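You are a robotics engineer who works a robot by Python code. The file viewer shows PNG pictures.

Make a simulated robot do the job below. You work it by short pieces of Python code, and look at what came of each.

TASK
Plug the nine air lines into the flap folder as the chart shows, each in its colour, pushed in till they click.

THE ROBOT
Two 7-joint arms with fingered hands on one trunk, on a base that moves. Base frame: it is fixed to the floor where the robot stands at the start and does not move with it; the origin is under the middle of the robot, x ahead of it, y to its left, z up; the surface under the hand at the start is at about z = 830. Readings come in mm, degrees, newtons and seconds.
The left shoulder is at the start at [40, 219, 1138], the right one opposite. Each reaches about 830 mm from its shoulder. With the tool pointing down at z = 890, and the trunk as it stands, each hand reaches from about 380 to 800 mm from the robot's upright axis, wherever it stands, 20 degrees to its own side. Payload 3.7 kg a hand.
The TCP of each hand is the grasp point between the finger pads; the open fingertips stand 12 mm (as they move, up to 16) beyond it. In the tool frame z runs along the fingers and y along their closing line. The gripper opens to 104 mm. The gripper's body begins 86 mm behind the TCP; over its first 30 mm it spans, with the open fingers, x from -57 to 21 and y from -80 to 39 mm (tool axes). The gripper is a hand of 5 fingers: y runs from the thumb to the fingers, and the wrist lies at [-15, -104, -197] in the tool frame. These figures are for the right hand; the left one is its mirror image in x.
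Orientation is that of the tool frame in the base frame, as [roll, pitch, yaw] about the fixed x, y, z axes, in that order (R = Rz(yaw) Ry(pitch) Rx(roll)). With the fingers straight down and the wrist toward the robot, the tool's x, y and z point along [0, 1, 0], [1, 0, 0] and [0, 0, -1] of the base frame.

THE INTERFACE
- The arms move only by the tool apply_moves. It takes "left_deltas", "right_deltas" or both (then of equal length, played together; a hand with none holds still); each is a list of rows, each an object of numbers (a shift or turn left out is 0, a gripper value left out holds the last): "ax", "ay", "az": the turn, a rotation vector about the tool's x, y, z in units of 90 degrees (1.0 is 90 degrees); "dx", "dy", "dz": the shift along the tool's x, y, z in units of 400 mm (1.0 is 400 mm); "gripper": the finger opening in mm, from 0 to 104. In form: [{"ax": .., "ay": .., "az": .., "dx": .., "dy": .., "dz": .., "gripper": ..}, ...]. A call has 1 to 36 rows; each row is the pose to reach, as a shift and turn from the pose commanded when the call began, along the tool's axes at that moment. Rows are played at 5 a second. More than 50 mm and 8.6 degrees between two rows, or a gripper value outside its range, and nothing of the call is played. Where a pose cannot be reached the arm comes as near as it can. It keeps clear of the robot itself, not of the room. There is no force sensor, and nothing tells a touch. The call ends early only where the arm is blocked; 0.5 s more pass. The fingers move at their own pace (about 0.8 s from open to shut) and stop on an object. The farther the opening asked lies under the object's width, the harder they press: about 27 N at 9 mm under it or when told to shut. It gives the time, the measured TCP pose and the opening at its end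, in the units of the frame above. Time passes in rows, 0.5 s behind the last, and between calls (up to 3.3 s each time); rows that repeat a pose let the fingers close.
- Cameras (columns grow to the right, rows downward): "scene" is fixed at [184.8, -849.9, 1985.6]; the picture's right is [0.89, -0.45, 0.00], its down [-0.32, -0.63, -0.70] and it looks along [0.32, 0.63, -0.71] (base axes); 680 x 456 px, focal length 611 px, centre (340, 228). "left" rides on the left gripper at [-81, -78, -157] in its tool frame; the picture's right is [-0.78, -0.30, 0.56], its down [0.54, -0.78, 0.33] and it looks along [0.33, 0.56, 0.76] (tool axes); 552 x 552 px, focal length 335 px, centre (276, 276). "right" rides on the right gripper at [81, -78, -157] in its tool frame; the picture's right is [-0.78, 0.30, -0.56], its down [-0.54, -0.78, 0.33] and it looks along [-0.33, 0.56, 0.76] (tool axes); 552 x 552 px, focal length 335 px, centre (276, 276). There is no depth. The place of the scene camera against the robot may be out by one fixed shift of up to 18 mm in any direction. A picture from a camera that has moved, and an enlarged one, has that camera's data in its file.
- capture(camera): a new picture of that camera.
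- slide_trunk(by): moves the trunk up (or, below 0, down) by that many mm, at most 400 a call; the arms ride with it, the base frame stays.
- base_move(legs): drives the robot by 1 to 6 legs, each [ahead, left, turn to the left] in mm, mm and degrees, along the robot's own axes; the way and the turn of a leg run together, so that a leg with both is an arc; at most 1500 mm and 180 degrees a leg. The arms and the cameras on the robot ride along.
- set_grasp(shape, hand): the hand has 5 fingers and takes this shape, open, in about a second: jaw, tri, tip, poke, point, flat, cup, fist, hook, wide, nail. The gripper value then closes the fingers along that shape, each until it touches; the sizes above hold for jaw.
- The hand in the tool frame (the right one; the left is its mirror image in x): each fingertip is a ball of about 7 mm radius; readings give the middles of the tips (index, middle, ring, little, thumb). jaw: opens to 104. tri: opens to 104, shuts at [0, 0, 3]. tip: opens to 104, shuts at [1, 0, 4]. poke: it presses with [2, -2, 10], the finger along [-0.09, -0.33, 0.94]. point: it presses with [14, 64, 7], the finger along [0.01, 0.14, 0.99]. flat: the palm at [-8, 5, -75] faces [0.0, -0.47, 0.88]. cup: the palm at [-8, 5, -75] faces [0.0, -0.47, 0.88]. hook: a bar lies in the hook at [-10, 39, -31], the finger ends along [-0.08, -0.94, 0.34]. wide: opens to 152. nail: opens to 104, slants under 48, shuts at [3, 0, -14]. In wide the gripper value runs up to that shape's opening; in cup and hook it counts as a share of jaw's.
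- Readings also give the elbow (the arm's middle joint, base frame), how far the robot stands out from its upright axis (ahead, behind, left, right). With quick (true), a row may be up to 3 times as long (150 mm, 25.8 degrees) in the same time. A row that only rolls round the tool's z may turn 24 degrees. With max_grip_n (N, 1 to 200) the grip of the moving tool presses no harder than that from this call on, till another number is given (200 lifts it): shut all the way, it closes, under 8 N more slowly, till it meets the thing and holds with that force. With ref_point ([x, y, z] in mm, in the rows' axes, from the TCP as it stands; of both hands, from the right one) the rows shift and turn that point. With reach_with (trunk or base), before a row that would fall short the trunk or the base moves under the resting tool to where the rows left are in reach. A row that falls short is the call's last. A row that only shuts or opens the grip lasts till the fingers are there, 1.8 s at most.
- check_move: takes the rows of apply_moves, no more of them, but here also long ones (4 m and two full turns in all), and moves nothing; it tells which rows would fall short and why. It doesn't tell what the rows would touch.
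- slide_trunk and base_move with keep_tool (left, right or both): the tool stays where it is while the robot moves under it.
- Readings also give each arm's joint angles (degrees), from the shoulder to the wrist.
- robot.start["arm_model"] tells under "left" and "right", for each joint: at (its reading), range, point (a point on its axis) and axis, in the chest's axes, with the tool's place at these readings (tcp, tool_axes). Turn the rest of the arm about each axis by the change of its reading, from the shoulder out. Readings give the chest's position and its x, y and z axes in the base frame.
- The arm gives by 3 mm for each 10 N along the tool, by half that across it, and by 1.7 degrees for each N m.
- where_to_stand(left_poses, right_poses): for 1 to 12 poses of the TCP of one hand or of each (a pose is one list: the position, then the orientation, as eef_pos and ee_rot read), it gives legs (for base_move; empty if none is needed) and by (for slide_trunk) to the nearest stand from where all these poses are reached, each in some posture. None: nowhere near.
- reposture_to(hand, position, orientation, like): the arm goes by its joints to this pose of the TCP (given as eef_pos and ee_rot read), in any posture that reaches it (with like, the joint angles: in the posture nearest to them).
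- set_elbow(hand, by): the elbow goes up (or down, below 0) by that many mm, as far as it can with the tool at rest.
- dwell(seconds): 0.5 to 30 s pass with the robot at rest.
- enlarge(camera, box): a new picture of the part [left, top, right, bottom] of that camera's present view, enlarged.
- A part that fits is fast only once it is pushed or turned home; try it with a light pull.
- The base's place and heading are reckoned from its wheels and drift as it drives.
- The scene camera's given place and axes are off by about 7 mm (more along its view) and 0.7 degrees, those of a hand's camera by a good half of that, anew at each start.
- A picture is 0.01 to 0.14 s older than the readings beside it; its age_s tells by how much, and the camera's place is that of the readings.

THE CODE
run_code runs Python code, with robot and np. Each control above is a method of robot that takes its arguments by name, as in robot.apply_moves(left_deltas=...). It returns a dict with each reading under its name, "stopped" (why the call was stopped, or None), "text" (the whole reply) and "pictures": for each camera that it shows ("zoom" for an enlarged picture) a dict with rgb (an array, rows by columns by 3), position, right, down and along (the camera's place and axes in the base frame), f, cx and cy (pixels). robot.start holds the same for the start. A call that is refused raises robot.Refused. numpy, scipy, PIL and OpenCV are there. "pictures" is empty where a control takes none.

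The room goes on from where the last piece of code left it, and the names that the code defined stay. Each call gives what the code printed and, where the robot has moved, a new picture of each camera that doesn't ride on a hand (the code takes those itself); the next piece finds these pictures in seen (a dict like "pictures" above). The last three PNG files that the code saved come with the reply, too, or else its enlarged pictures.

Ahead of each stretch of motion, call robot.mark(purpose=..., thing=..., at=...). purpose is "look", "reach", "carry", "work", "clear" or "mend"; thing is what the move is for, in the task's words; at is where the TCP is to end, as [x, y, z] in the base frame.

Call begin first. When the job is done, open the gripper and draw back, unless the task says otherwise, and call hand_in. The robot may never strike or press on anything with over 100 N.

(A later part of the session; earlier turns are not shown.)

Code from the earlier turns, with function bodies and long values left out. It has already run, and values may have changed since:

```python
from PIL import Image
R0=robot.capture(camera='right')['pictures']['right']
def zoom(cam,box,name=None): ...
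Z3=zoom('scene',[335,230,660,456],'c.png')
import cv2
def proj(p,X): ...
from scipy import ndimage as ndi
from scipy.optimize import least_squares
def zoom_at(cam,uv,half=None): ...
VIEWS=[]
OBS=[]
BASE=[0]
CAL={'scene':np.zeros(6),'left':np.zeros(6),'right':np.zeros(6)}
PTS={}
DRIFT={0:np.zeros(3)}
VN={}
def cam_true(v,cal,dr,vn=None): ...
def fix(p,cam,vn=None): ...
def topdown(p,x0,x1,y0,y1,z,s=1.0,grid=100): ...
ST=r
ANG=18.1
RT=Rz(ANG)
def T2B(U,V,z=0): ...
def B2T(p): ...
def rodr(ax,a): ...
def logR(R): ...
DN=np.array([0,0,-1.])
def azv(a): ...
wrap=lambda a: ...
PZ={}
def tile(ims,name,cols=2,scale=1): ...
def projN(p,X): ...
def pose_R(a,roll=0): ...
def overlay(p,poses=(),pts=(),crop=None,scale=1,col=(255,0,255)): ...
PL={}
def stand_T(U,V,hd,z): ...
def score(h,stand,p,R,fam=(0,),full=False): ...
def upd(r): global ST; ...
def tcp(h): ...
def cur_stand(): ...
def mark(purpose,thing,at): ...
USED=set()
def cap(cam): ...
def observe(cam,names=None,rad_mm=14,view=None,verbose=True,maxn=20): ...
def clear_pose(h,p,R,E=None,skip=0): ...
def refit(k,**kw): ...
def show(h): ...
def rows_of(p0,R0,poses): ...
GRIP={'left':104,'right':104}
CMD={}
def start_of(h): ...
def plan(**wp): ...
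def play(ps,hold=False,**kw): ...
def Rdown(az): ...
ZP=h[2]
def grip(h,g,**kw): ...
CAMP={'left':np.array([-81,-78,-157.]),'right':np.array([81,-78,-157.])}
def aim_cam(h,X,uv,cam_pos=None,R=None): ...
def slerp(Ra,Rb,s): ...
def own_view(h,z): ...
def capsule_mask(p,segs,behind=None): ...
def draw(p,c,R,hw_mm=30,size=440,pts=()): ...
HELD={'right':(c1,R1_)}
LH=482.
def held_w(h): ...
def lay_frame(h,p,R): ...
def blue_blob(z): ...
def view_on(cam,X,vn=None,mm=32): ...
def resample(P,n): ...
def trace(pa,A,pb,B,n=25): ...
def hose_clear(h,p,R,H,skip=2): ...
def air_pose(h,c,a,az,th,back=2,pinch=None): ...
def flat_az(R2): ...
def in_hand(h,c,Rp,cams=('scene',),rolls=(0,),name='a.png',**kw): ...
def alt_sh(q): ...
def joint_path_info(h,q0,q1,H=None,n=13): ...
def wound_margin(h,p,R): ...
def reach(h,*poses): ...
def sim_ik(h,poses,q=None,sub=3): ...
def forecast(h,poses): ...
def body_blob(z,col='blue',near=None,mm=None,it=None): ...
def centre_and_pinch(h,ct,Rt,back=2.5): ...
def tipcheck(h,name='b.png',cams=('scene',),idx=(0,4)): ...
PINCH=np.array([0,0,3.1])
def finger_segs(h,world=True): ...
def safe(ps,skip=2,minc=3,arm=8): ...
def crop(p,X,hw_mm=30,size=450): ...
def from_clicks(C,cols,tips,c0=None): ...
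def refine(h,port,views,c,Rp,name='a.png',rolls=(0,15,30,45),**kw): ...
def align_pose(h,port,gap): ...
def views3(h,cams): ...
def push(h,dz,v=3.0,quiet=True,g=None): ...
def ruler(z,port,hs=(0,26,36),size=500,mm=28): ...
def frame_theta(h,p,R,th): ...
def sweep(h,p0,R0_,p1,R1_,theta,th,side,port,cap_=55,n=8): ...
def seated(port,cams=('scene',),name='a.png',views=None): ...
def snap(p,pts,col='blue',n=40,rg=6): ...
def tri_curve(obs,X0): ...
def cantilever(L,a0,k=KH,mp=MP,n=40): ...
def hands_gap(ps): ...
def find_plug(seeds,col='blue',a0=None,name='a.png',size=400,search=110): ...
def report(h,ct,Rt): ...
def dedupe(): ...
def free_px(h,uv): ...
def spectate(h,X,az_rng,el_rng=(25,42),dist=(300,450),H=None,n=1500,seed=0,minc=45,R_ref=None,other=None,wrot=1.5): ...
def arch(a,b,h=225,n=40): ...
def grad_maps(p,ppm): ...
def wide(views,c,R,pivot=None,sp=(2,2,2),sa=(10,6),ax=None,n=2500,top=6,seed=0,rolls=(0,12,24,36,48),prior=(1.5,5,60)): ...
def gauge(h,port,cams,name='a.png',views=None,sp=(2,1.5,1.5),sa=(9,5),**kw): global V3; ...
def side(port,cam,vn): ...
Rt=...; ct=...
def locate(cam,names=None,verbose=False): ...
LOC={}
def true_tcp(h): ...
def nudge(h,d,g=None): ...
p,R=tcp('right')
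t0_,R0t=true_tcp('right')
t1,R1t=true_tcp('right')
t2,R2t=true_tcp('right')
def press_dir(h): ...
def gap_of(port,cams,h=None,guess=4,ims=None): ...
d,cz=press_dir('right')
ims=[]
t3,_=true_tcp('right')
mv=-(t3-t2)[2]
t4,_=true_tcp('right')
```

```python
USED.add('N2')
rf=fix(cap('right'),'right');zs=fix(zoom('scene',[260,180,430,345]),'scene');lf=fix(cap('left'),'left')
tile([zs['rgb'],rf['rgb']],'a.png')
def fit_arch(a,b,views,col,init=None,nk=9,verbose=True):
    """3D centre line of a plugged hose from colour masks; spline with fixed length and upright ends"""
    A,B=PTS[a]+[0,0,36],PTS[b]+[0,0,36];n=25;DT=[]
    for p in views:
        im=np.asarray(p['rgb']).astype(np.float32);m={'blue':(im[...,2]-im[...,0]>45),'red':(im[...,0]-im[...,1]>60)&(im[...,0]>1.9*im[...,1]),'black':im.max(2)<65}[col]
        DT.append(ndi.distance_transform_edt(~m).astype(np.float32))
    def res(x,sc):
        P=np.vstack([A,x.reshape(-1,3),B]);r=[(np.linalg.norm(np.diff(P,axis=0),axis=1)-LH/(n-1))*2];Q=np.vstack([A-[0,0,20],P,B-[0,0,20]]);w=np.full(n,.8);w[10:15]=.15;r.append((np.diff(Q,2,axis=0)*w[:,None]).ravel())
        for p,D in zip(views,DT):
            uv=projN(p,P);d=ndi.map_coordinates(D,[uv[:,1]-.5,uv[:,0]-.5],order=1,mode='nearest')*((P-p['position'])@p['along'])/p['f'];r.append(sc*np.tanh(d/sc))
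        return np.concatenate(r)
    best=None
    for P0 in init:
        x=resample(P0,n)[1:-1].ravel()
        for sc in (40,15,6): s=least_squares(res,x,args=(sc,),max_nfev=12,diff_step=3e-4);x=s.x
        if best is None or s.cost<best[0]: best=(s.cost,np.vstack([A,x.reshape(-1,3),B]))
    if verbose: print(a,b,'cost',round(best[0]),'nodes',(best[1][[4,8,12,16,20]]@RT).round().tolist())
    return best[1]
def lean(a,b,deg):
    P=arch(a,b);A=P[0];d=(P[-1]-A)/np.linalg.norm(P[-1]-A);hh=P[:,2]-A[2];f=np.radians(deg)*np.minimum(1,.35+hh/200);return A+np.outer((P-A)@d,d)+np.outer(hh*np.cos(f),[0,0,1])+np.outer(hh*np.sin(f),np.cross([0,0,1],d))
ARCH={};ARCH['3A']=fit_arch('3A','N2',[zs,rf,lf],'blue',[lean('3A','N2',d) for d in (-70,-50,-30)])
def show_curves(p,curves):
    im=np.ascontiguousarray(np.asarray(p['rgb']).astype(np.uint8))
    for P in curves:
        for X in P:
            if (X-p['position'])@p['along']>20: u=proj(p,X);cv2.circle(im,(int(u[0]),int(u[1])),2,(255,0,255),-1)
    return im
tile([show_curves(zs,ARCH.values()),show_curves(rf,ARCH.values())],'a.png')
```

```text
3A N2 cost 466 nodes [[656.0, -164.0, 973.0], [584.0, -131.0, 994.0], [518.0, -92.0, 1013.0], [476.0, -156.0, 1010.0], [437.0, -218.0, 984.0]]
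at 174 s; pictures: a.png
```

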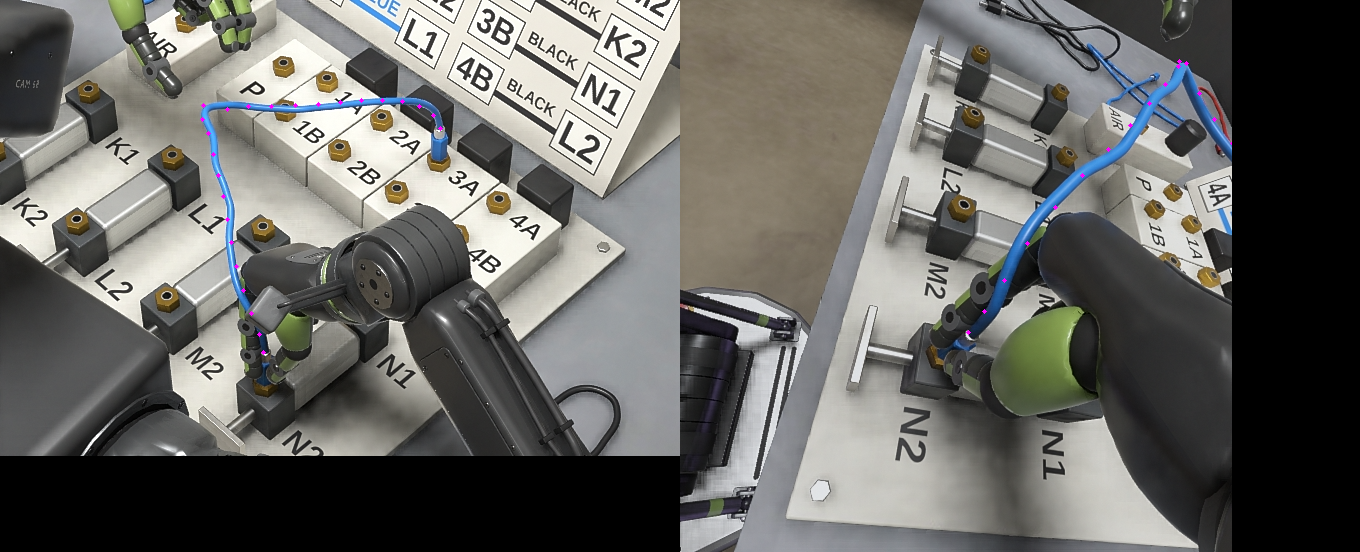

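```python
USED.discard('3A');USED.discard('N2');stn=stand_T(*cur_stand())
c2=PTS['3A']+T2B(-.4,.1,14.5)
for az in (113,125,143): p,R=air_pose('right',c2,DN,az,14,back=4.5);print(az,int(score('right',stn,p,R)),hose_clear('right',p,R,resample(ARCH['3A'],100)))
az=130;pg,Rg=air_pose('right',c2,DN,az,14,back=4.5)
p,R=start_of('right');pn=p-[0,0,3]
lp,lR=aim_cam('left',PTS['3A'],(400,380),tcp('left')[0]+tcp('left')[1]@CAMP['left']+T2B(40,50,10));print(B2T(lp))
ps=plan(right=[(pn+T2B(28,-14,24),R,42,15),(T2B(540,-320,975),slerp(R,Rg,.3),40),(T2B(690,-275,975),slerp(R,Rg,.9),36),(pg-azv(az+ANG)*24+[0,0,12],Rg,34,25),(pg,Rg,32,10)],left=[(lp,lR,60)])
ps={'right':[(pn,R,0),(pn,R,42)]+ps['right'],'left':[(*tcp('left'),60)]*2+ps['left']}
print([hose_clear('right',a,b,resample(ARCH['3A'],100))[0] for a,b,_ in ps['right']],hands_gap(ps))
if safe(ps):
    mark('mend','blue plug in 3A, not yet clicked',pg);r=play(ps,max_grip_n=200);USED.add('N2')
    ct,Rt=in_hand('right',c2,pose_R(DN),cams=('left',),rolls=(0,15,30,45),shifts=((0,0,0),));report('right',ct,Rt);ims=[];gap_of('N2',['scene'],None,0,ims);tile(ims+[cap('left')['rgb']],'b.png',2)
```

```text
113 48 (7, 8)
125 49 (7, 8)
143 46 (7, 8)
[ 629.8   19.9 1059.4]
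[-12, -12, -11, -6, 7, 19, 47, 89, 127, 119, 100, 86, 74, 59, 40, 30, 29, 24, 16, 9, 7] 159
right 21 rows {'table': 90, 'board': 29, 'chart': 84, 'wall': 283} arm 73 q [ 60.  18. -49.  79.  58. -72.  17.] elbow [ 485. -513.  999.] margin 11 max j2 44
left 21 rows {'table': 188, 'board': 135, 'chart': 250, 'wall': 396} arm 120 q [ 48.  55. -32.  86. 137. -56. -50.] elbow [ 258.  237. 1024.] margin 18 max j2 55
right t 179.6 tcp [ 708.5 -186.8  904.7] gap 33.4 q [ 60.  18. -49.  80.  58. -72.  17.] elbow [ 482.2 -514.8  997.5] chest z 1140.3
   err [ 0.7  1.5 -0. ] [ 0.1 -0.4  0.2]
left t 179.6 tcp [ 629.5   19.8 1060.2] gap 58.3 q [ 47.  55. -32.  87. 136. -55. -49.] elbow [ 252.9  236.7 1020.8] chest z 1140.3
   err [-0.4 -0.1  0.8] [ 0.1  0.  -0.1]
in hand [-0.1 -1.1  5. ] theta 15.1 ay 0.3 | pinch is back 1.9 off-axis -0.4 side -1.1 score [81. 80.] off [[-0.0, 0.0, -0.0], [0.7, -1.2, 0.6]]
    {'index': [-2.4, -9.0, 24.3], 'middle': [1.5, 8.4, 24.0], 'thumb': [-2.0, 0.3, -22.5]}
N2 gap -0.15 tilt [ 0.3 -1.8] score [89.] [np.float64(0.7), np.float64(0.8)]
at 180 s; pictures: scene, a.png, b.png
```

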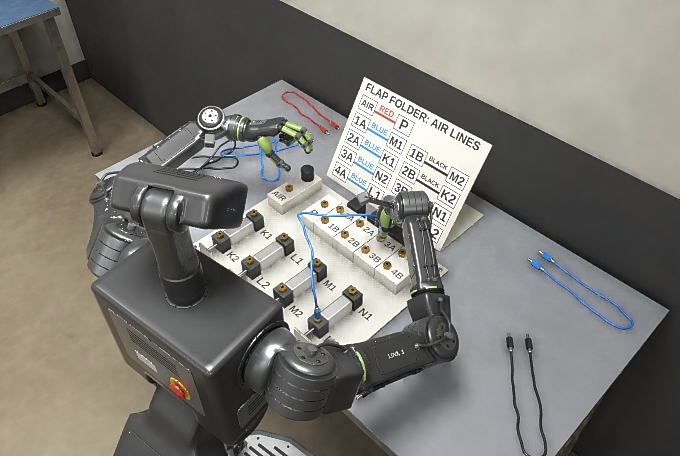

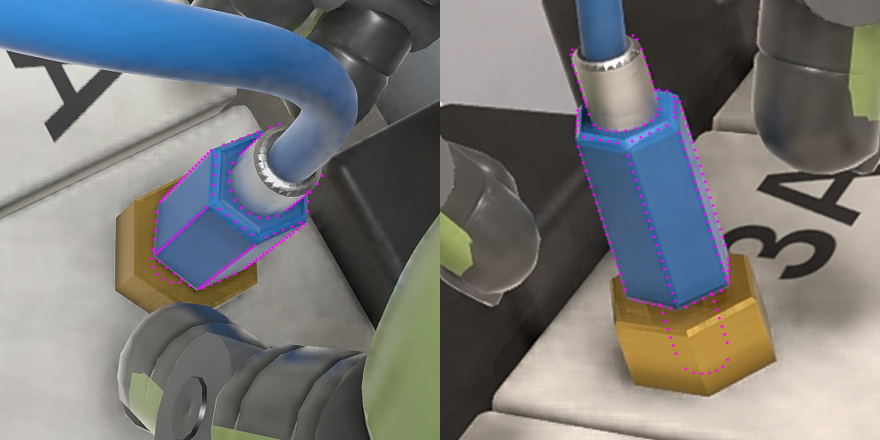

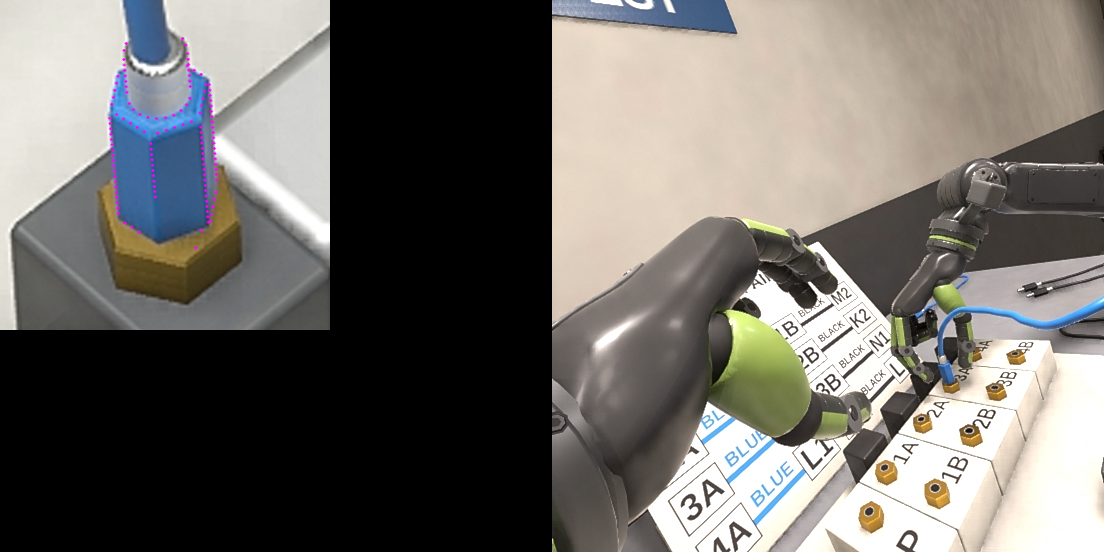

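```python
t0_,_=true_tcp('right');print(B2T(t0_-tcp('right')[0]),B2T(t0_))
mark('work','blue air line into 3A',PTS['3A']+[0,0,19])
CMD['right']=tcp('right');r=grip('right',0,max_grip_n=20);t2,_=true_tcp('right');print('shift',B2T(t2-t0_).round(2).tolist())
d,cz=press_dir('right');ims=[]
nudge('right',(t2-t0_)*[1,1,0]+d*5);nudge('right',d*4.5);t3,_=true_tcp('right');print('moved',B2T(t3-t2).round(2).tolist());g=gap_of('3A',['left'],'right',.5,ims)
tile(ims,'a.png',4)
```

```text
[-0.8 -1.  -0.4] [ 707.6 -187.9  904.3]
right t 181.5 tcp [ 708.5 -186.5  904.7] gap 6.5 q [ 60.  18. -49.  80.  58. -72.  17.] elbow [ 482.2 -514.8  997.5] chest z 1140.2
   tips [7.9, 5.7, 4.0] [-0.3, -11.9, 0.3]
shift [-0.05, 0.29, 0.02]
moved [1.17, -0.26, -1.66]
3A gap 1.21 tilt [-2.4 -1.9] score [37.] [np.float64(1.0), np.float64(0.4)]
at 183 s; pictures: scene, a.png
```

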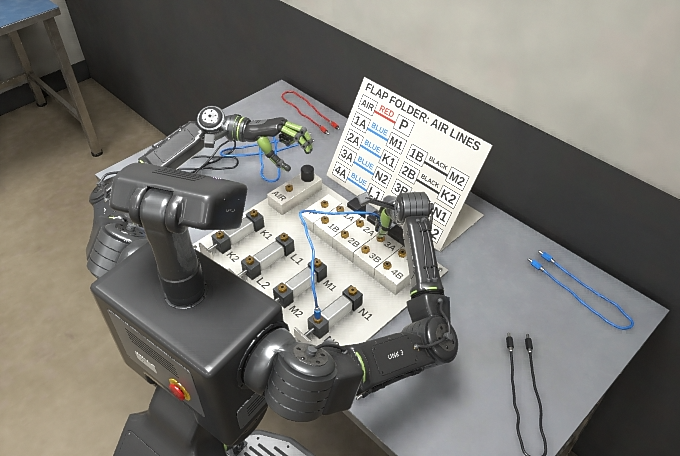

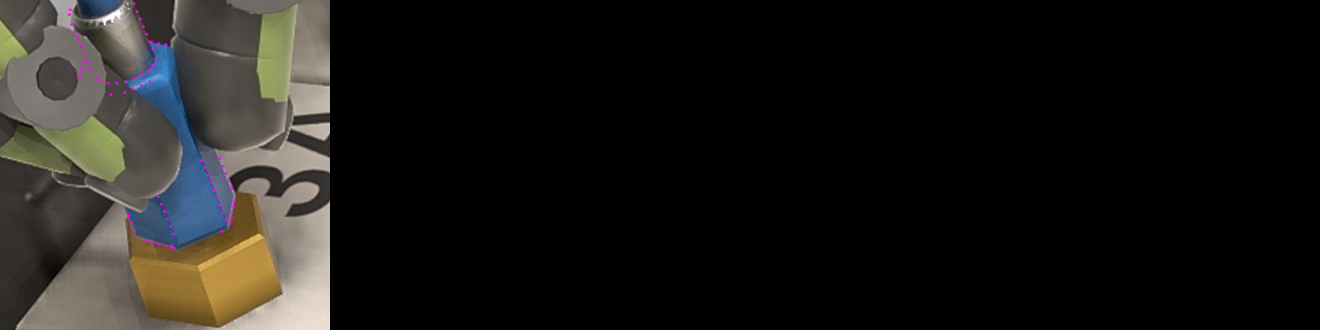

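```python
ims=[]
nudge('right',T2B(-2,-.7,0)+d*1.5);t3,_=true_tcp('right');print('moved',B2T(t3-t2).round(2).tolist());g=gap_of('3A',['left'],'right',.5,ims)
tile(ims,'a.png',1)
```

```text
moved [0.34, -0.12, -3.04]
3A gap -0.7 tilt [-1.8 -1.3] score [34.] [np.float64(-0.1), np.float64(-1.3)]
at 184 s; pictures: scene, a.png
```

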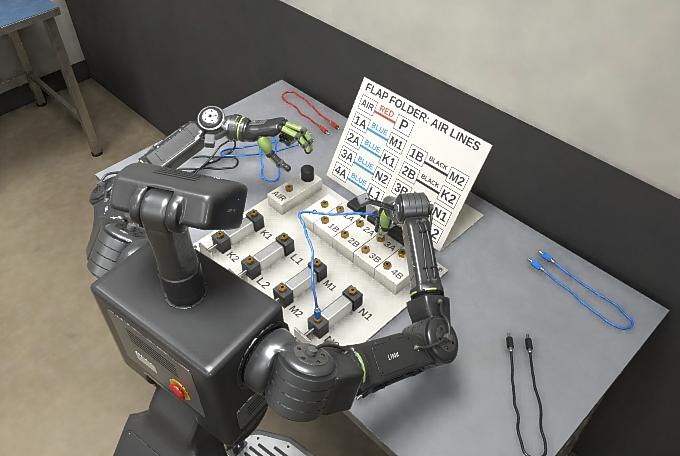

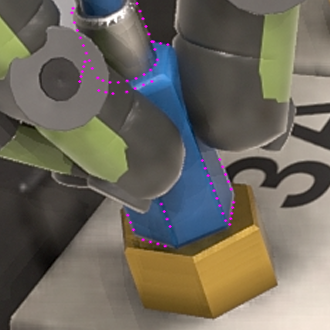

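```python
ims=[]
nudge('right',-d*5+T2B(1,.3,0));nudge('right',-d*7+T2B(1,.4,0));t4,_=true_tcp('right');print('aim',-1,'moved',B2T(t4-t2).round(2).tolist());g=gap_of('3A',['left'],'right',0,ims);tile(ims,'a.png',1)
USED.add('3A')
PZ.update(LR=zoom_at('scene',(312,118)),LD=zoom_at('scene',(270,128)),LK=zoom_at('scene',(158,178)));zt=fix(zoom('scene',[110,75,350,236]),'scene')
Image.fromarray(topdown(zt,150,950,330,950,ZP-3,1.0)).save('b.png')
```

```text
aim -1 moved [2.55, -3.82, -1.73]
3A gap 0.47 tilt [-4.1 -0.8] score [38.] [np.float64(0.6), np.float64(0.1)]
at 185 s; pictures: scene, a.png, b.png
```

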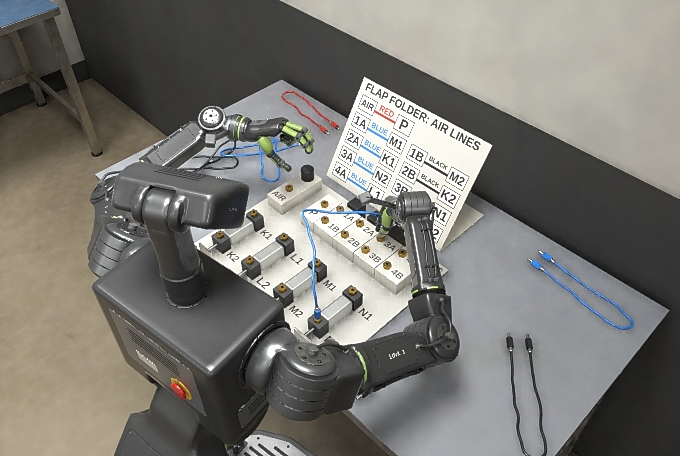

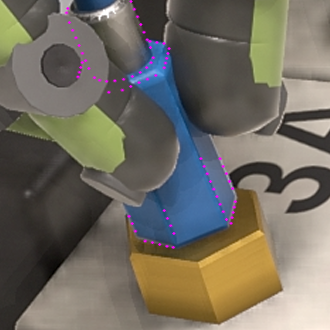

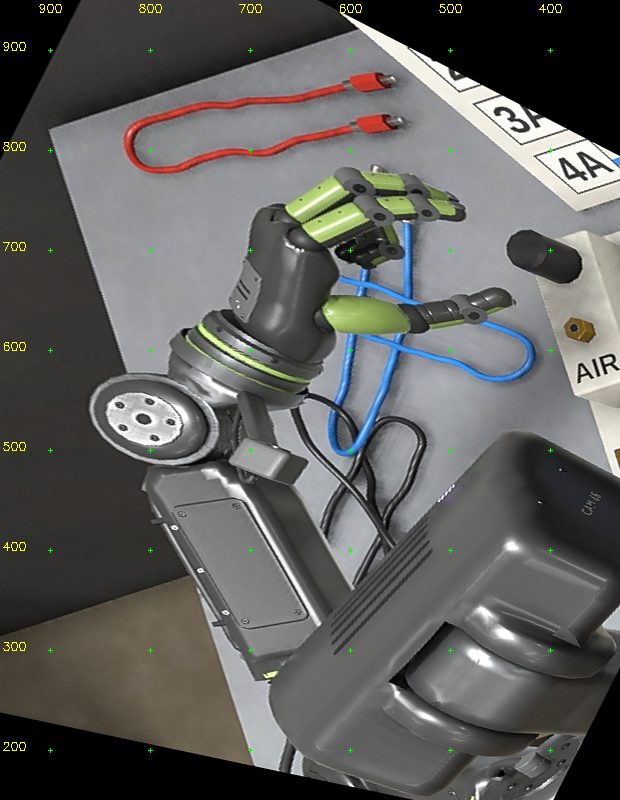

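```python
def colmask(p,col):
    im=np.asarray(p['rgb']).astype(np.float32);return {'blue':(im[...,2]-im[...,0]>40),'red':(im[...,0]-im[...,1]>50)&(im[...,0]>1.7*im[...,1]),'black':im.max(2)<75}[col]
def follow(p,c,Rp,col,L=200,step=6):
    """centre line of a hose lying on the table, from a plug's collar"""
    d=ndi.gaussian_filter(ndi.distance_transform_edt(colmask(p,col)).astype(np.float32),1.0);t=-Rp[:,0].copy();t[2]=0;X=c+t*23;out=[X.copy()];zh=ZP-6.7+3.3
    for i in range(int(L/step)):
        X=X+t*step;X[2]=zh+(ZP-zh)*max(0,1-(i+1)*step/50);n=np.cross([0,0,1],t);s=np.arange(-4,4.01,.2);uv=projN(p,X+s[:,None]*n)
        v=ndi.map_coordinates(d,[uv[:,1]-.5,uv[:,0]-.5],order=1,mode='nearest')
        if v.max()>.4: w=np.maximum(v-.6*v.max(),0);X=X+n*(w@s/w.sum())
        out.append(X.copy());tn=X-out[max(0,len(out)-3)];tn[2]=0;t=tn/np.linalg.norm(tn)
    return np.array(out)
for k in PL: refit(k,rgs=(2,1,.7))
Z3f=fix(Z3,'scene');HK={k:follow(Z3f,*PL[k],'black' if k[0]=='K' else 'blue') for k in ['KA1','KA2','KB1','KB2','BB1','BB2']}
Image.fromarray(show_curves(Z3f,HK.values())).save('a.png')
def hose_point(Hc,s,step=6):
    i=int(round(s/step));X=Hc[i-1:i+2].mean(0);t=Hc[i-2]-Hc[i+2];t[2]=0;return X,t/np.linalg.norm(t)
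stn=stand_T(*cur_stand())
for k in HK:
    X,t=hose_point(HK[k],126);az=np.degrees(np.arctan2(t[1],t[0]))-ANG;print(k,B2T(X),round(az),[(round(wrap(az+s)),int(score('right',stn,X+[0,0,7],Rdown(az+s)))) for s in (90,-90)])
for pos in [(520,-400,1330),(560,-250,1330),(560,-120,1250),(520,0,1150)]:
    print(pos,[(y,tl,int(score('right',stn,T2B(*pos),rodr(Rdown(y)[:,0],np.radians(-tl))@Rdown(y)))) for y in (30,60,90) for tl in (0,25,50)])
```

```text
KA1 [ 547.  -409.2  824.3] -175 [(-85, -2), (95, 34)]
KA2 [ 542.4 -454.3  824.3] -190 [(-100, -5), (80, 29)]
KB1 [ 594.3 -674.4  824.3] 44 [(134, 18), (-46, 27)]
KB2 [ 628.1 -714.2  824.3] 41 [(131, 1), (-49, 38)]
BB1 [ 981.4 -649.1  824.3] 89 [(179, -99), (-1, -99)]
BB2 [ 931.2 -643.6  824.3] 81 [(171, -99), (-9, -99)]
(520, -400, 1330) [(30, 0, 13), (30, 25, 28), (30, 50, 10), (60, 0, 15), (60, 25, 31), (60, 50, 25), (90, 0, 11), (90, 25, 25), (90, 50, 33)]
(560, -250, 1330) [(30, 0, 25), (30, 25, 21), (30, 50, 17), (60, 0, 30), (60, 25, 34), (60, 50, 26), (90, 0, 20), (90, 25, 36), (90, 50, 47)]
(560, -120, 1250) [(30, 0, 26), (30, 25, 38), (30, 50, 21), (60, 0, 34), (60, 25, 42), (60, 50, 24), (90, 0, 30), (90, 25, 43), (90, 50, 44)]
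(520, 0, 1150) [(30, 0, -25), (30, 25, -12), (30, 50, -15), (60, 0, -8), (60, 25, 25), (60, 50, 27), (90, 0, -9), (90, 25, 33), (90, 50, 38)]
at 185 s; pictures: a.png
```

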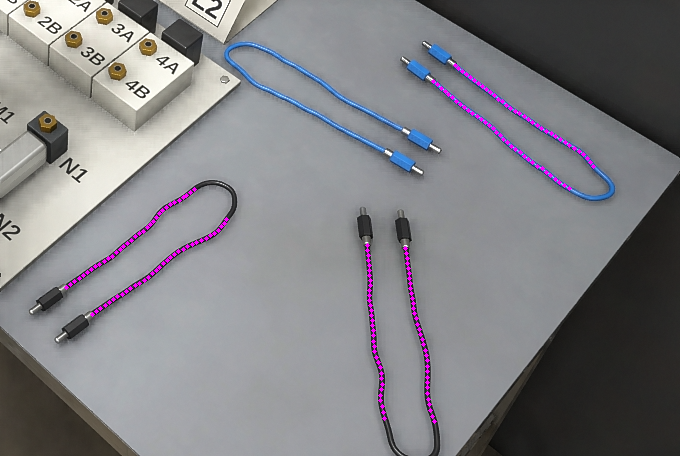

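```python
X,t=hose_point(HK['KA2'],126);azh=np.degrees(np.arctan2(t[1],t[0]))-ANG;Rg=Rdown(azh-90);ZT=ZP-6.7
pg=np.r_[X[:2],ZT+7.3+3.4]
p,R=start_of('right');pn=p-[0,0,1]
ps=plan(right=[(pn-azv(130+ANG)*32+[0,0,26],R,42,15),(T2B(680,-320,965),slerp(R,Rg,.4),36),(pg+T2B(15,8,85),slerp(R,Rg,.95),24),(pg+[0,0,28],Rg,20,25)])
ps={'right':[(pn,R,42)]+ps['right']};USED.discard('3A');ok=safe(ps);USED.add('3A')
def hose_in_tool(h,col,X,z_guess=None):
    """where a lying hose crosses the fingers' closing plane, from the own camera"""
    z=view_on(h,X,None,mm=40);p,R=tcp(h);d=ndi.gaussian_filter(ndi.distance_transform_edt(colmask(z,col)).astype(np.float32),1.5);out=[]
    for dx in (-9,0,9):
        s=np.arange(-9,9.01,.1);P=X+R[:,0]*dx+s[:,None]*R[:,1];P[:,2]=X[2];uv=projN(z,P);v=ndi.map_coordinates(d,[uv[:,1]-.5,uv[:,0]-.5],order=1,mode='nearest');w=np.maximum(v-.7*v.max(),0);out.append(float(w@s/w.sum()))
    im=overlay(z,pts=[X+R[:,0]*dx+R[:,1]*o for dx,o in zip((-9,0,9),out)]);return out,im
if ok:
    mark('reach','black air line',pg);r=play(ps,max_grip_n=200)
    o,im=hose_in_tool('right','black',X);print('hose offset along closing line',np.round(o,1));ims=[];gap_of('3A',['left','scene'],None,0,ims);tile(ims+[im],'a.png',3)
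```

```text
right 17 rows {'table': 44, 'board': 29, 'chart': 84, 'wall': 278, 'plugs': 171} arm 117 q [ 24.  67. -28. 116.  93. -68. -40.] elbow [ 312. -745. 1027.] margin 27 max j2 67
right t 188.8 tcp [ 540.4 -455.8  859.8] gap 22.3 q [ 23.  67. -26. 116.  93. -69. -40.] elbow [ 310.1 -741.4 1025.6] chest z 1140.5
   err [-2.  -1.4  0.1] [-0.2  0.2 -0. ]
hose offset along closing line [-7.  -0.7 -1.2]
3A gap 0.12 tilt [ 0.5 -0.5] score [78. 84.] [np.float64(0.1), np.float64(0.1)]
at 189 s; pictures: scene, a.png
```

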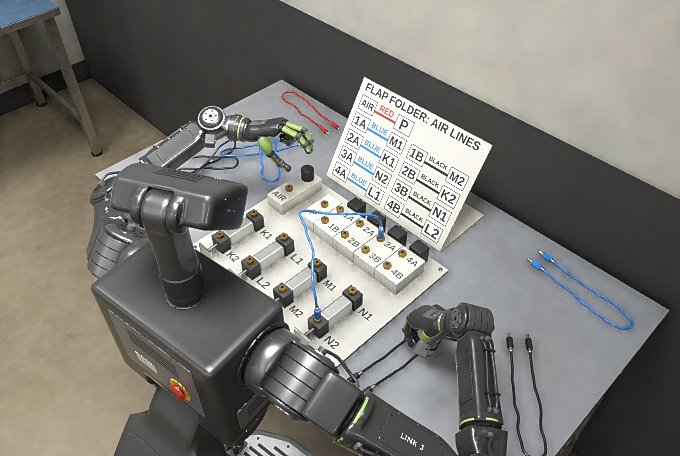

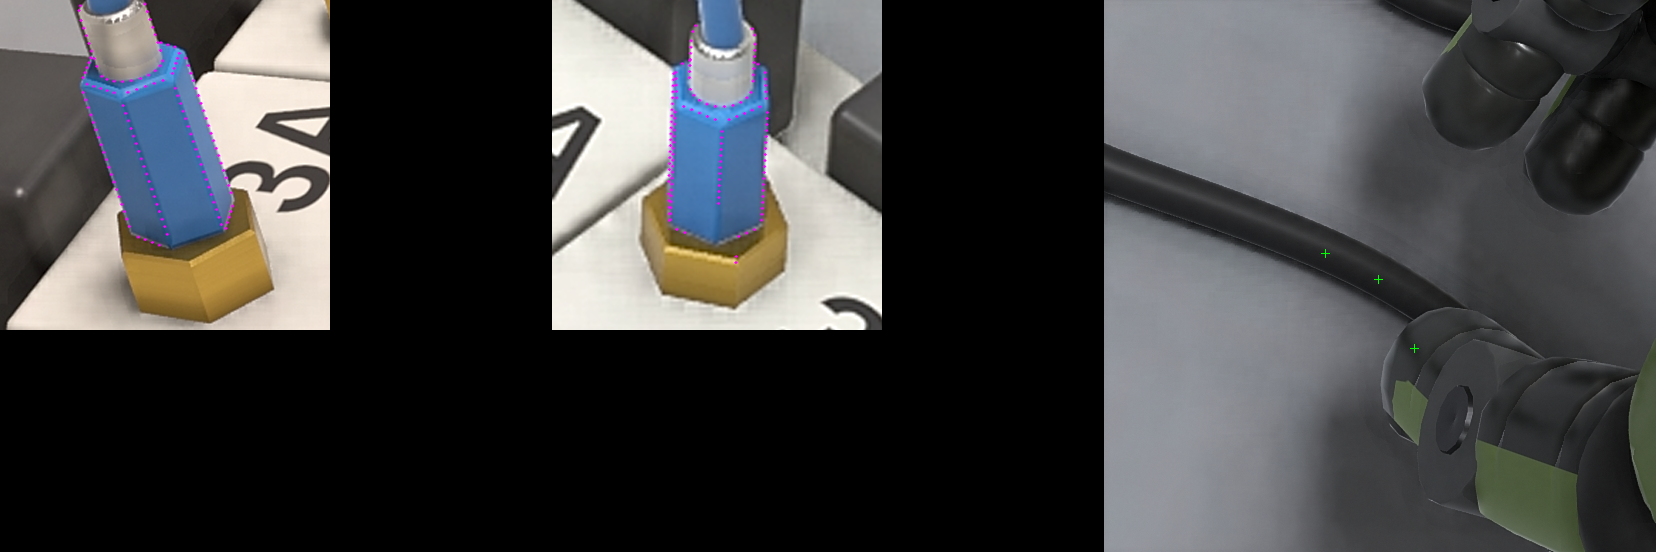

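```python
import inspect
show('right');print(B2T(X),B2T(pg),CMD.keys(),GRIP,ST['right_fingertips'])
mark('reach','black air line 2B-K2',pg)
ps=plan(right=[(pg,Rg,20)],v=14)
print(len(ps['right']),[clear_pose('right',pg,Rg)])
play(ps,hold=True)
grip('right',0,max_grip_n=7.5)
print(ST['right_fingertips'])
a=cap('right');b=view_on('right',X,None,mm=45);s=zoom_at('scene',proj(fix(cap('scene'),'scene'),X),70)
tile([Image.fromarray(np.asarray(q['rgb'])).resize((int(np.asarray(q['rgb']).shape[1]*500/np.asarray(q['rgb']).shape[0]),500)) for q in (a,b,s)],'a.png',2)
```

```text
right t 188.8 tcp [ 540.4 -455.8  859.8] gap 22.3 q [ 23.  67. -26. 116.  93. -69. -40.] elbow [ 310.1 -741.4 1025.6] chest z 1140.5
[ 542.4 -454.3  824.3] [ 542.4 -454.3  831.7] dict_keys([]) {'left': np.float64(60.0), 'right': np.float64(20.0)} [[9.0, 16.8, 3.4], [-8.8, 16.9, 3.7], [-25.8, -7.2, -55.9], [-35.3, -7.9, -62.4], [0.1, -17.8, 2.0]]
4 [{'table': -1, 'board': 58, 'chart': 260, 'wall': 471, 'plugs': 171}]
right t 190.1 tcp [ 542.6 -454.2  831.7] gap 22.1 q [ 20.  65. -28. 114.  91. -66. -42.] elbow [ 304.9 -742.  1008.9] chest z 1140.5
   err [0.2 0.1 0. ] [ 0.4 -0.  -0.1]
right t 191.4 tcp [ 543.3 -452.9  833.6] gap 0.0 q [ 20.  65. -27. 114.  91. -66. -42.] elbow [ 307.6 -741.6 1015.7] chest z 1140.9
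   tips [10.2, 2.7, 4.1] [1.4, -9.4, 6.0]
[[10.2, 2.7, 4.1], [-8.5, 4.6, 5.8], [-25.4, -6.6, -56.0], [-35.3, -7.9, -62.4], [1.4, -9.4, 6.0]]
at 192 s; pictures: scene, a.png
```

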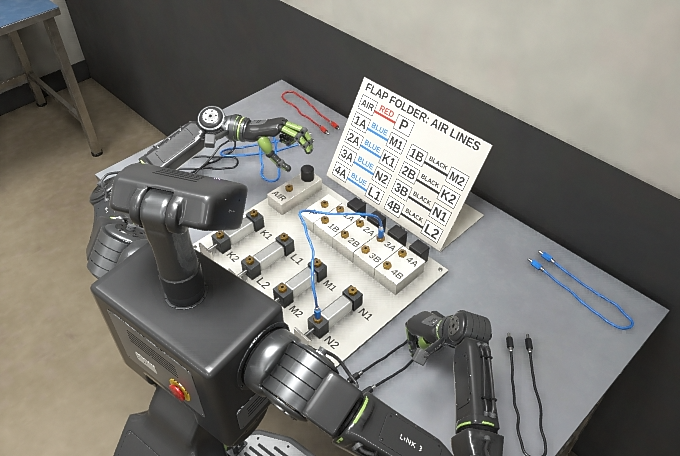

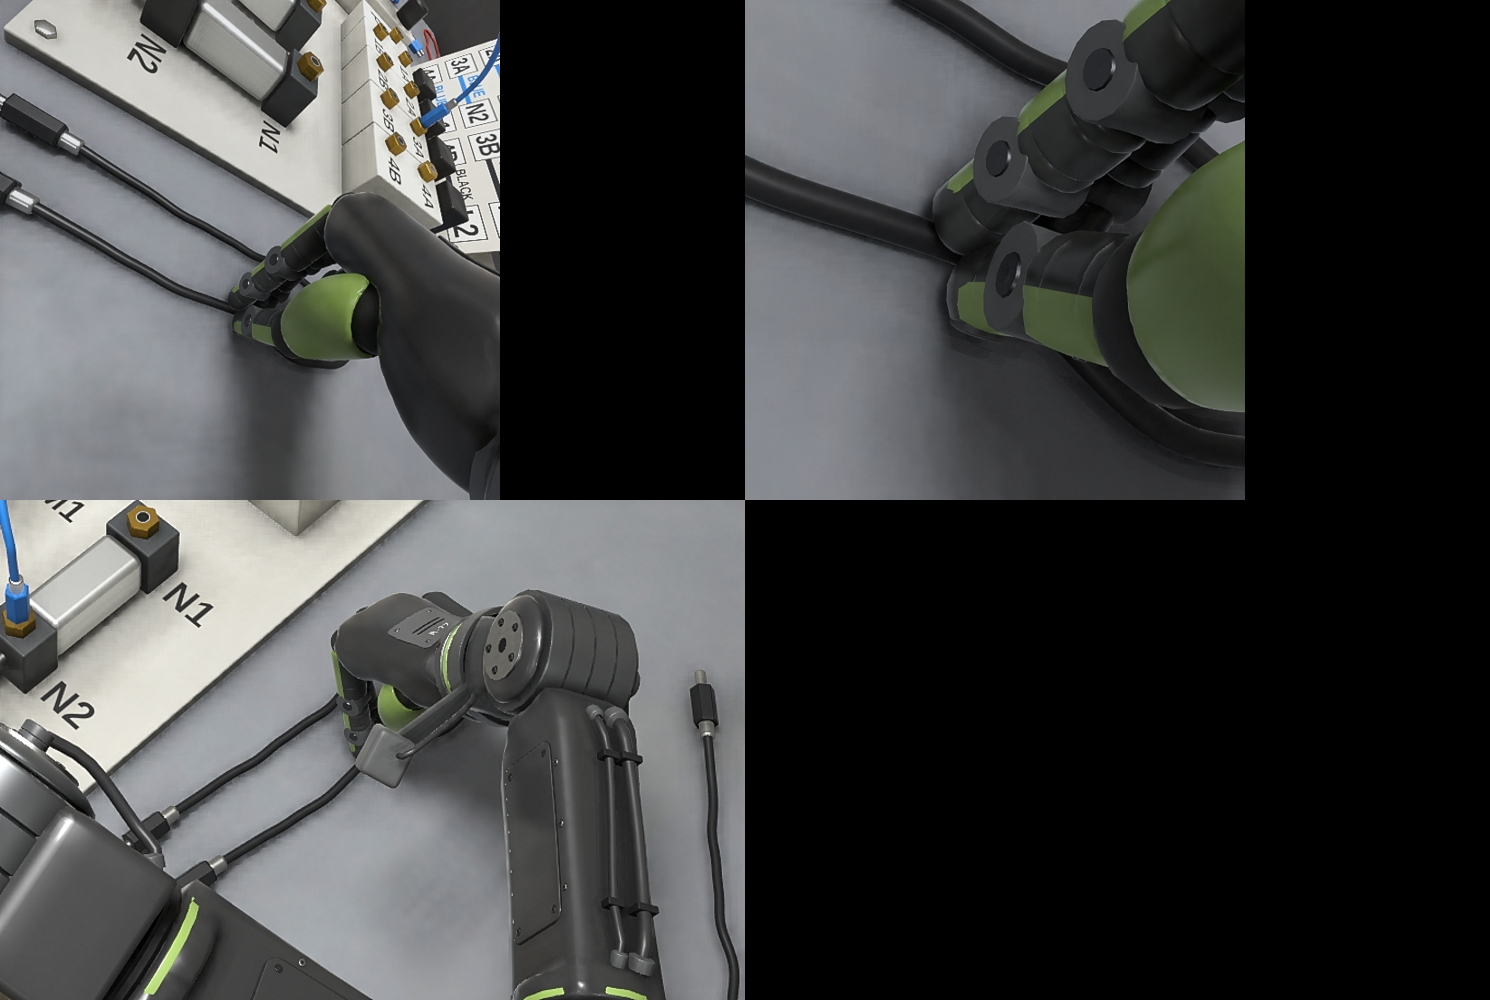

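```python
pf=fix(cap('left'),'left');uv=proj(pf,X);print(uv)
z1=zoom_at('left',uv,30) if (0<uv[0]<552 and 0<uv[1]<552) else cap('left')
pr=fix(cap('right'),'right');z2=zoom_at('right',proj(pr,X),46)
def br(q,g=.55): 
    im=np.asarray(q['rgb']).astype(float)/255;return Image.fromarray((im**g*255).astype(np.uint8))
tile([br(z1).resize((700,700)),br(z2).resize((700,700))],'a.png',2)
```

```text
[599.9 322.4]
at 192 s; pictures: a.png
```

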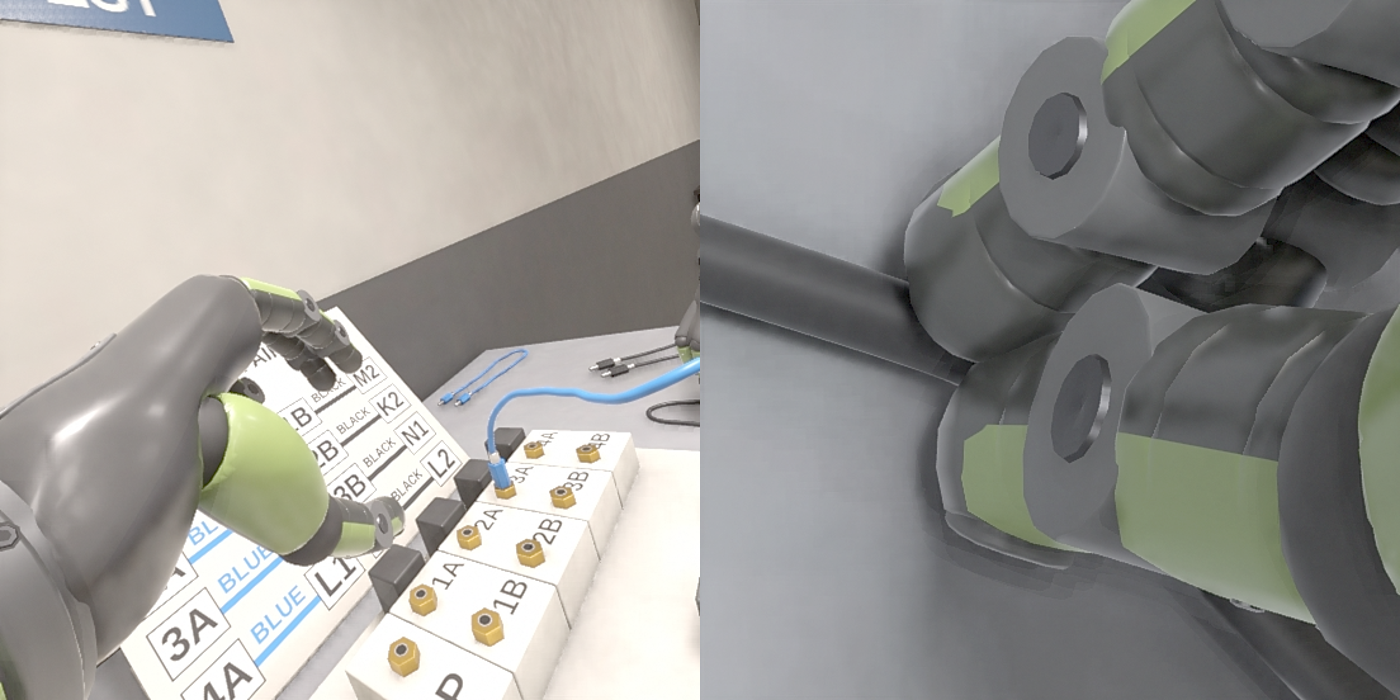

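```python
mark('carry','black air line 2B-K2',pg+[0,0,20])
ps=plan(right=[(pg+[0,0,20],Rg,0)],v=8);play(ps)
print(ST['right_fingertips'])
pr=fix(cap('right'),'right');z2=zoom_at('right',proj(pr,X+[0,0,10]),90)
tile([br(pr,.7).resize((700,700)),br(z2,.7).resize((700,700))],'a.png',2)
```

```text
right t 193.1 tcp [ 541.9 -453.8  851.9] gap 0.0 q [ 22.  66. -26. 116.  92. -68. -41.] elbow [ 306.3 -741.5 1022.6] chest z 1140.7
   err [-0.6  0.5  0.2] [ 0.3 -0.1 -0.1]
[[10.0, -1.1, 3.2], [-6.9, 2.4, 6.2], [-24.7, -5.2, -64.8], [-37.0, -6.5, -70.4], [1.2, -7.2, 5.3]]
at 193 s; pictures: scene, a.png
```

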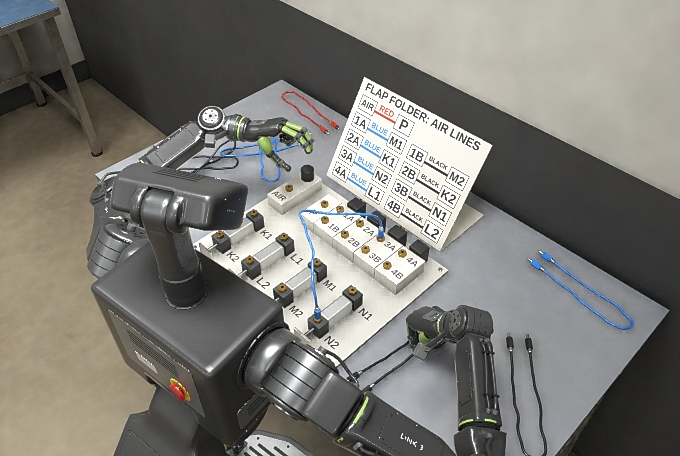

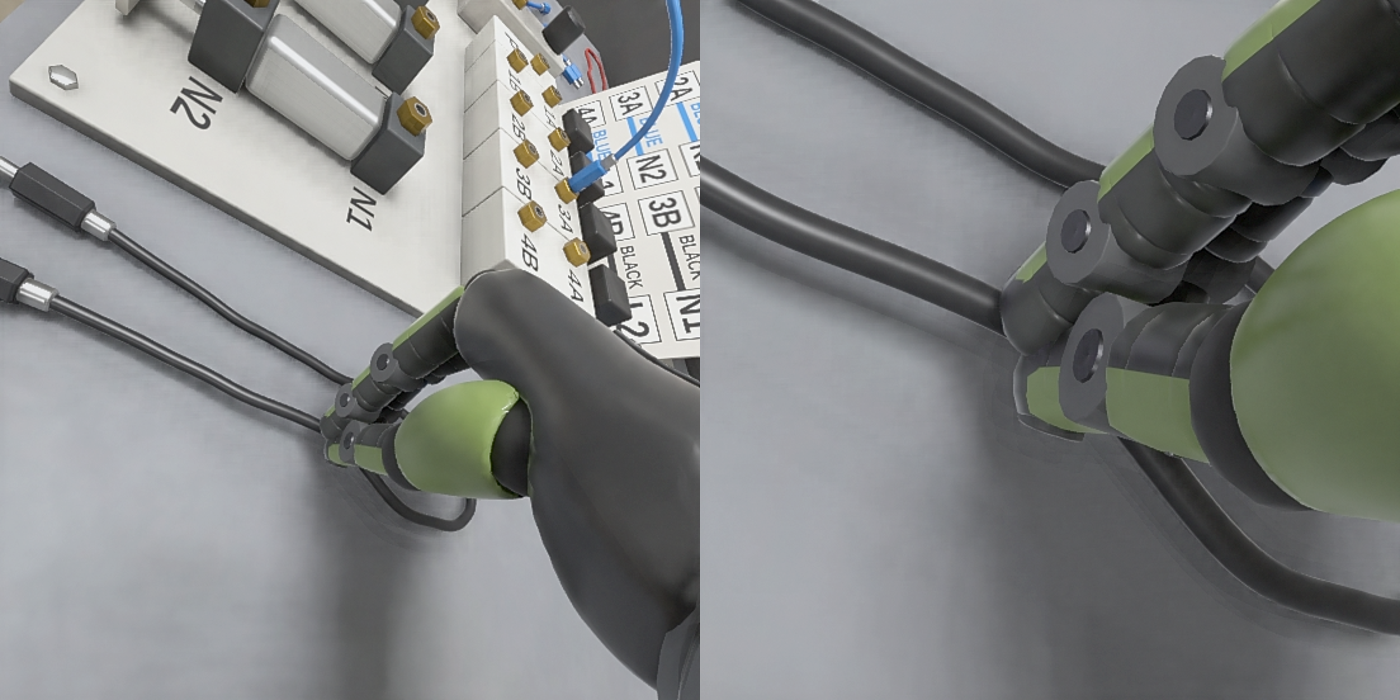

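```python
sf=fix(cap('scene'),'scene');z1=view_on('scene',X+[0,0,10]);z3=fix(dict(zoom_at('right',proj(pr,X+[0,0,10]),120),base=BASE[0]),'right')
print(type(HK),list(HK.keys()) if isinstance(HK,dict) else len(HK))
Hc=HK['KA2']
def ov(z,Hs,sz=None):
    im=br(z,.7);d=ImageDraw.Draw(im)
    for H in Hs:
        for u,v in projN(z,H): d.ellipse([u-2,v-2,u+2,v+2],fill=(255,0,0))
    return im
tile([ov(z1,[Hc,HK['KA1']]),ov(z3,[Hc,HK['KA1']])],'a.png',2)
```

```text
<class 'dict'> ['KA1', 'KA2', 'KB1', 'KB2', 'BB1', 'BB2']
Traceback (most recent call last):
  File "code120", line 9, in <module>
    tile([ov(z1,[Hc,HK['KA1']]),ov(z3,[Hc,HK['KA1']])],'a.png',2)
          ~~^^^^^^^^^^^^^^^^^^^
  File "code120", line 5, in ov
    im=br(z,.7);d=ImageDraw.Draw(im)
                  ^^^^^^^^^
NameError: name 'ImageDraw' is not defined
at 193 s; pictures: 1093_zoom.png, 1094_zoom.png
```

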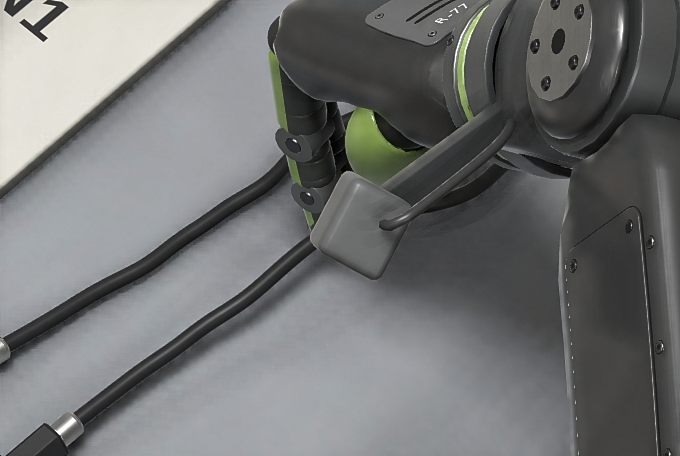

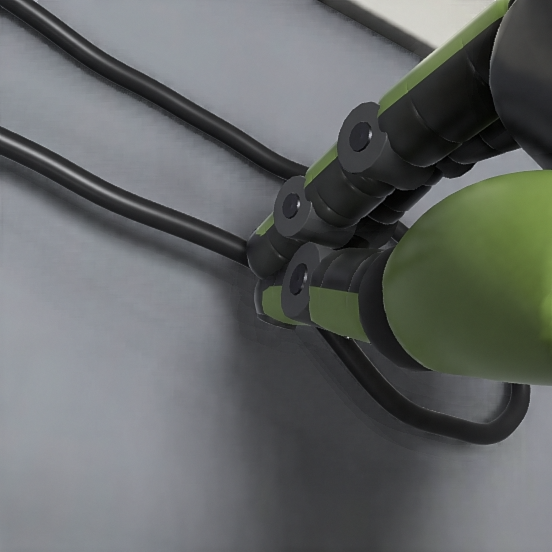

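```python
from PIL import ImageDraw
tile([ov(z1,[Hc,HK['KA1']]),ov(z3,[Hc,HK['KA1']])],'a.png',2)
```

```text
at 193 s; pictures: a.png
```

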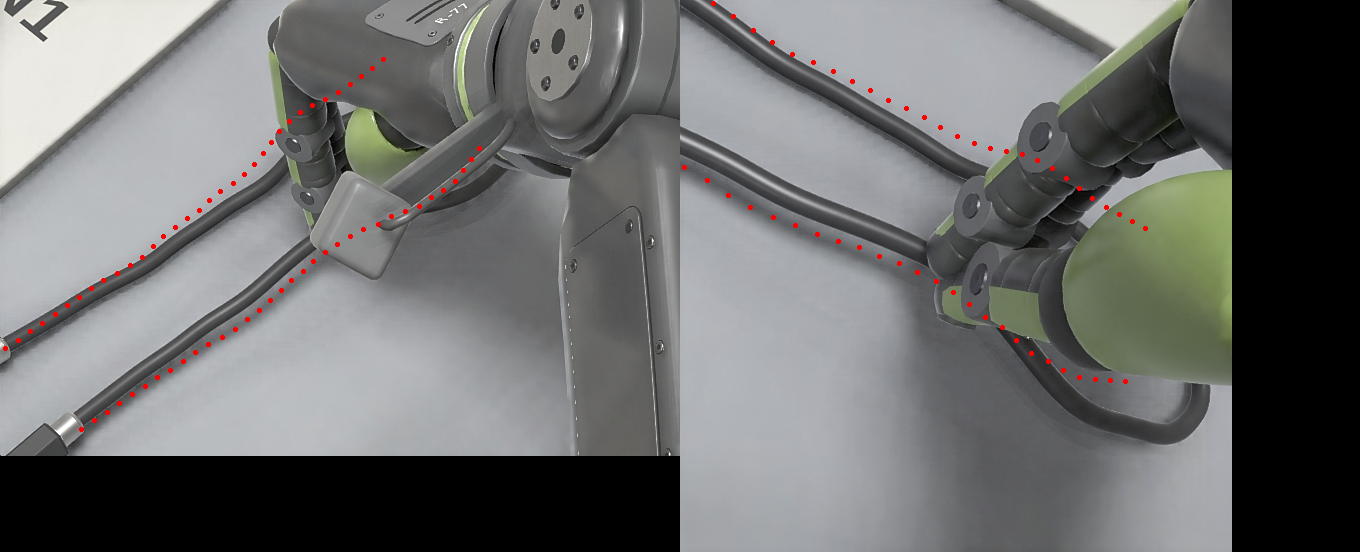

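```python
def ray(p,uv):
    d=p['along']+p['right']*(uv[0]-p['cx'])/p['f']+p['down']*(uv[1]-p['cy'])/p['f'];return p['position'],d/np.linalg.norm(d)
S_=np.array([(82,417),(130,377),(185,337),(237,305),(280,268),(310,243)],float);S_=resample(np.c_[S_,np.zeros(len(S_))],200)[:,:2]
p,R=tcp('right')
for uv in [(2,143),(60,172),(115,203),(180,226),(243,252)]:
    o,d=ray(z3,uv);t=np.arange(100,400,.5);P=o+t[:,None]*d;q=projN(z1,P);D=np.linalg.norm(q[:,None]-S_[None],axis=2).min(1);i=D.argmin();print(uv,B2T(P[i]),D[i].round(1),'tool',(R.T@(P[i]-p)).round(1))
```

```text
(2, 143) [ 485.2 -387.9  691.2] 0.1 tool [ 68.1  53.5 160.8]
(60, 172) [ 474.1 -461.   867.7] 1.4 tool [ 65.2 -19.4 -16. ]
(115, 203) [ 502.1 -442.2  812.7] 3.5 tool [41.3  3.9 39.2]
(180, 226) [ 534.  -430.5  782.1] 0.1 tool [12.2 21.2 69.9]
(243, 252) [ 560.7 -429.7  777.1] 0.2 tool [-14.   26.8  75. ]
at 193 s; pictures: none, as the robot has not moved
```

```python
mark('carry','black air line 2B-K2',pg+[0,0,65])
ps=plan(right=[(pg+[0,0,65],Rg,0)],v=15);play(ps)
print(ST['right_fingertips'])
pr=fix(cap('right'),'right');z3=fix(dict(zoom_at('right',proj(pr,X+[0,0,40]),140),base=BASE[0]),'right');z1=view_on('scene',X+[0,0,20])
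tile([ov(z1,[Hc,HK['KA1']]),ov(z3,[Hc,HK['KA1']])],'a.png',2)
```

```text
right t 194.4 tcp [ 543.5 -454.5  896.1] gap 0.0 q [ 28.  67. -25. 117.  95. -74. -36.] elbow [ 316.2 -746.6 1032.3] chest z 1140.7
   err [ 1.  -0.1 -0.6] [-0.2  0.3 -0.1]
[[10.0, -1.1, 3.2], [-6.9, 2.4, 6.2], [-25.0, -3.6, -65.5], [-37.0, -6.5, -70.4], [1.2, -7.2, 5.3]]
at 195 s; pictures: scene, a.png
```

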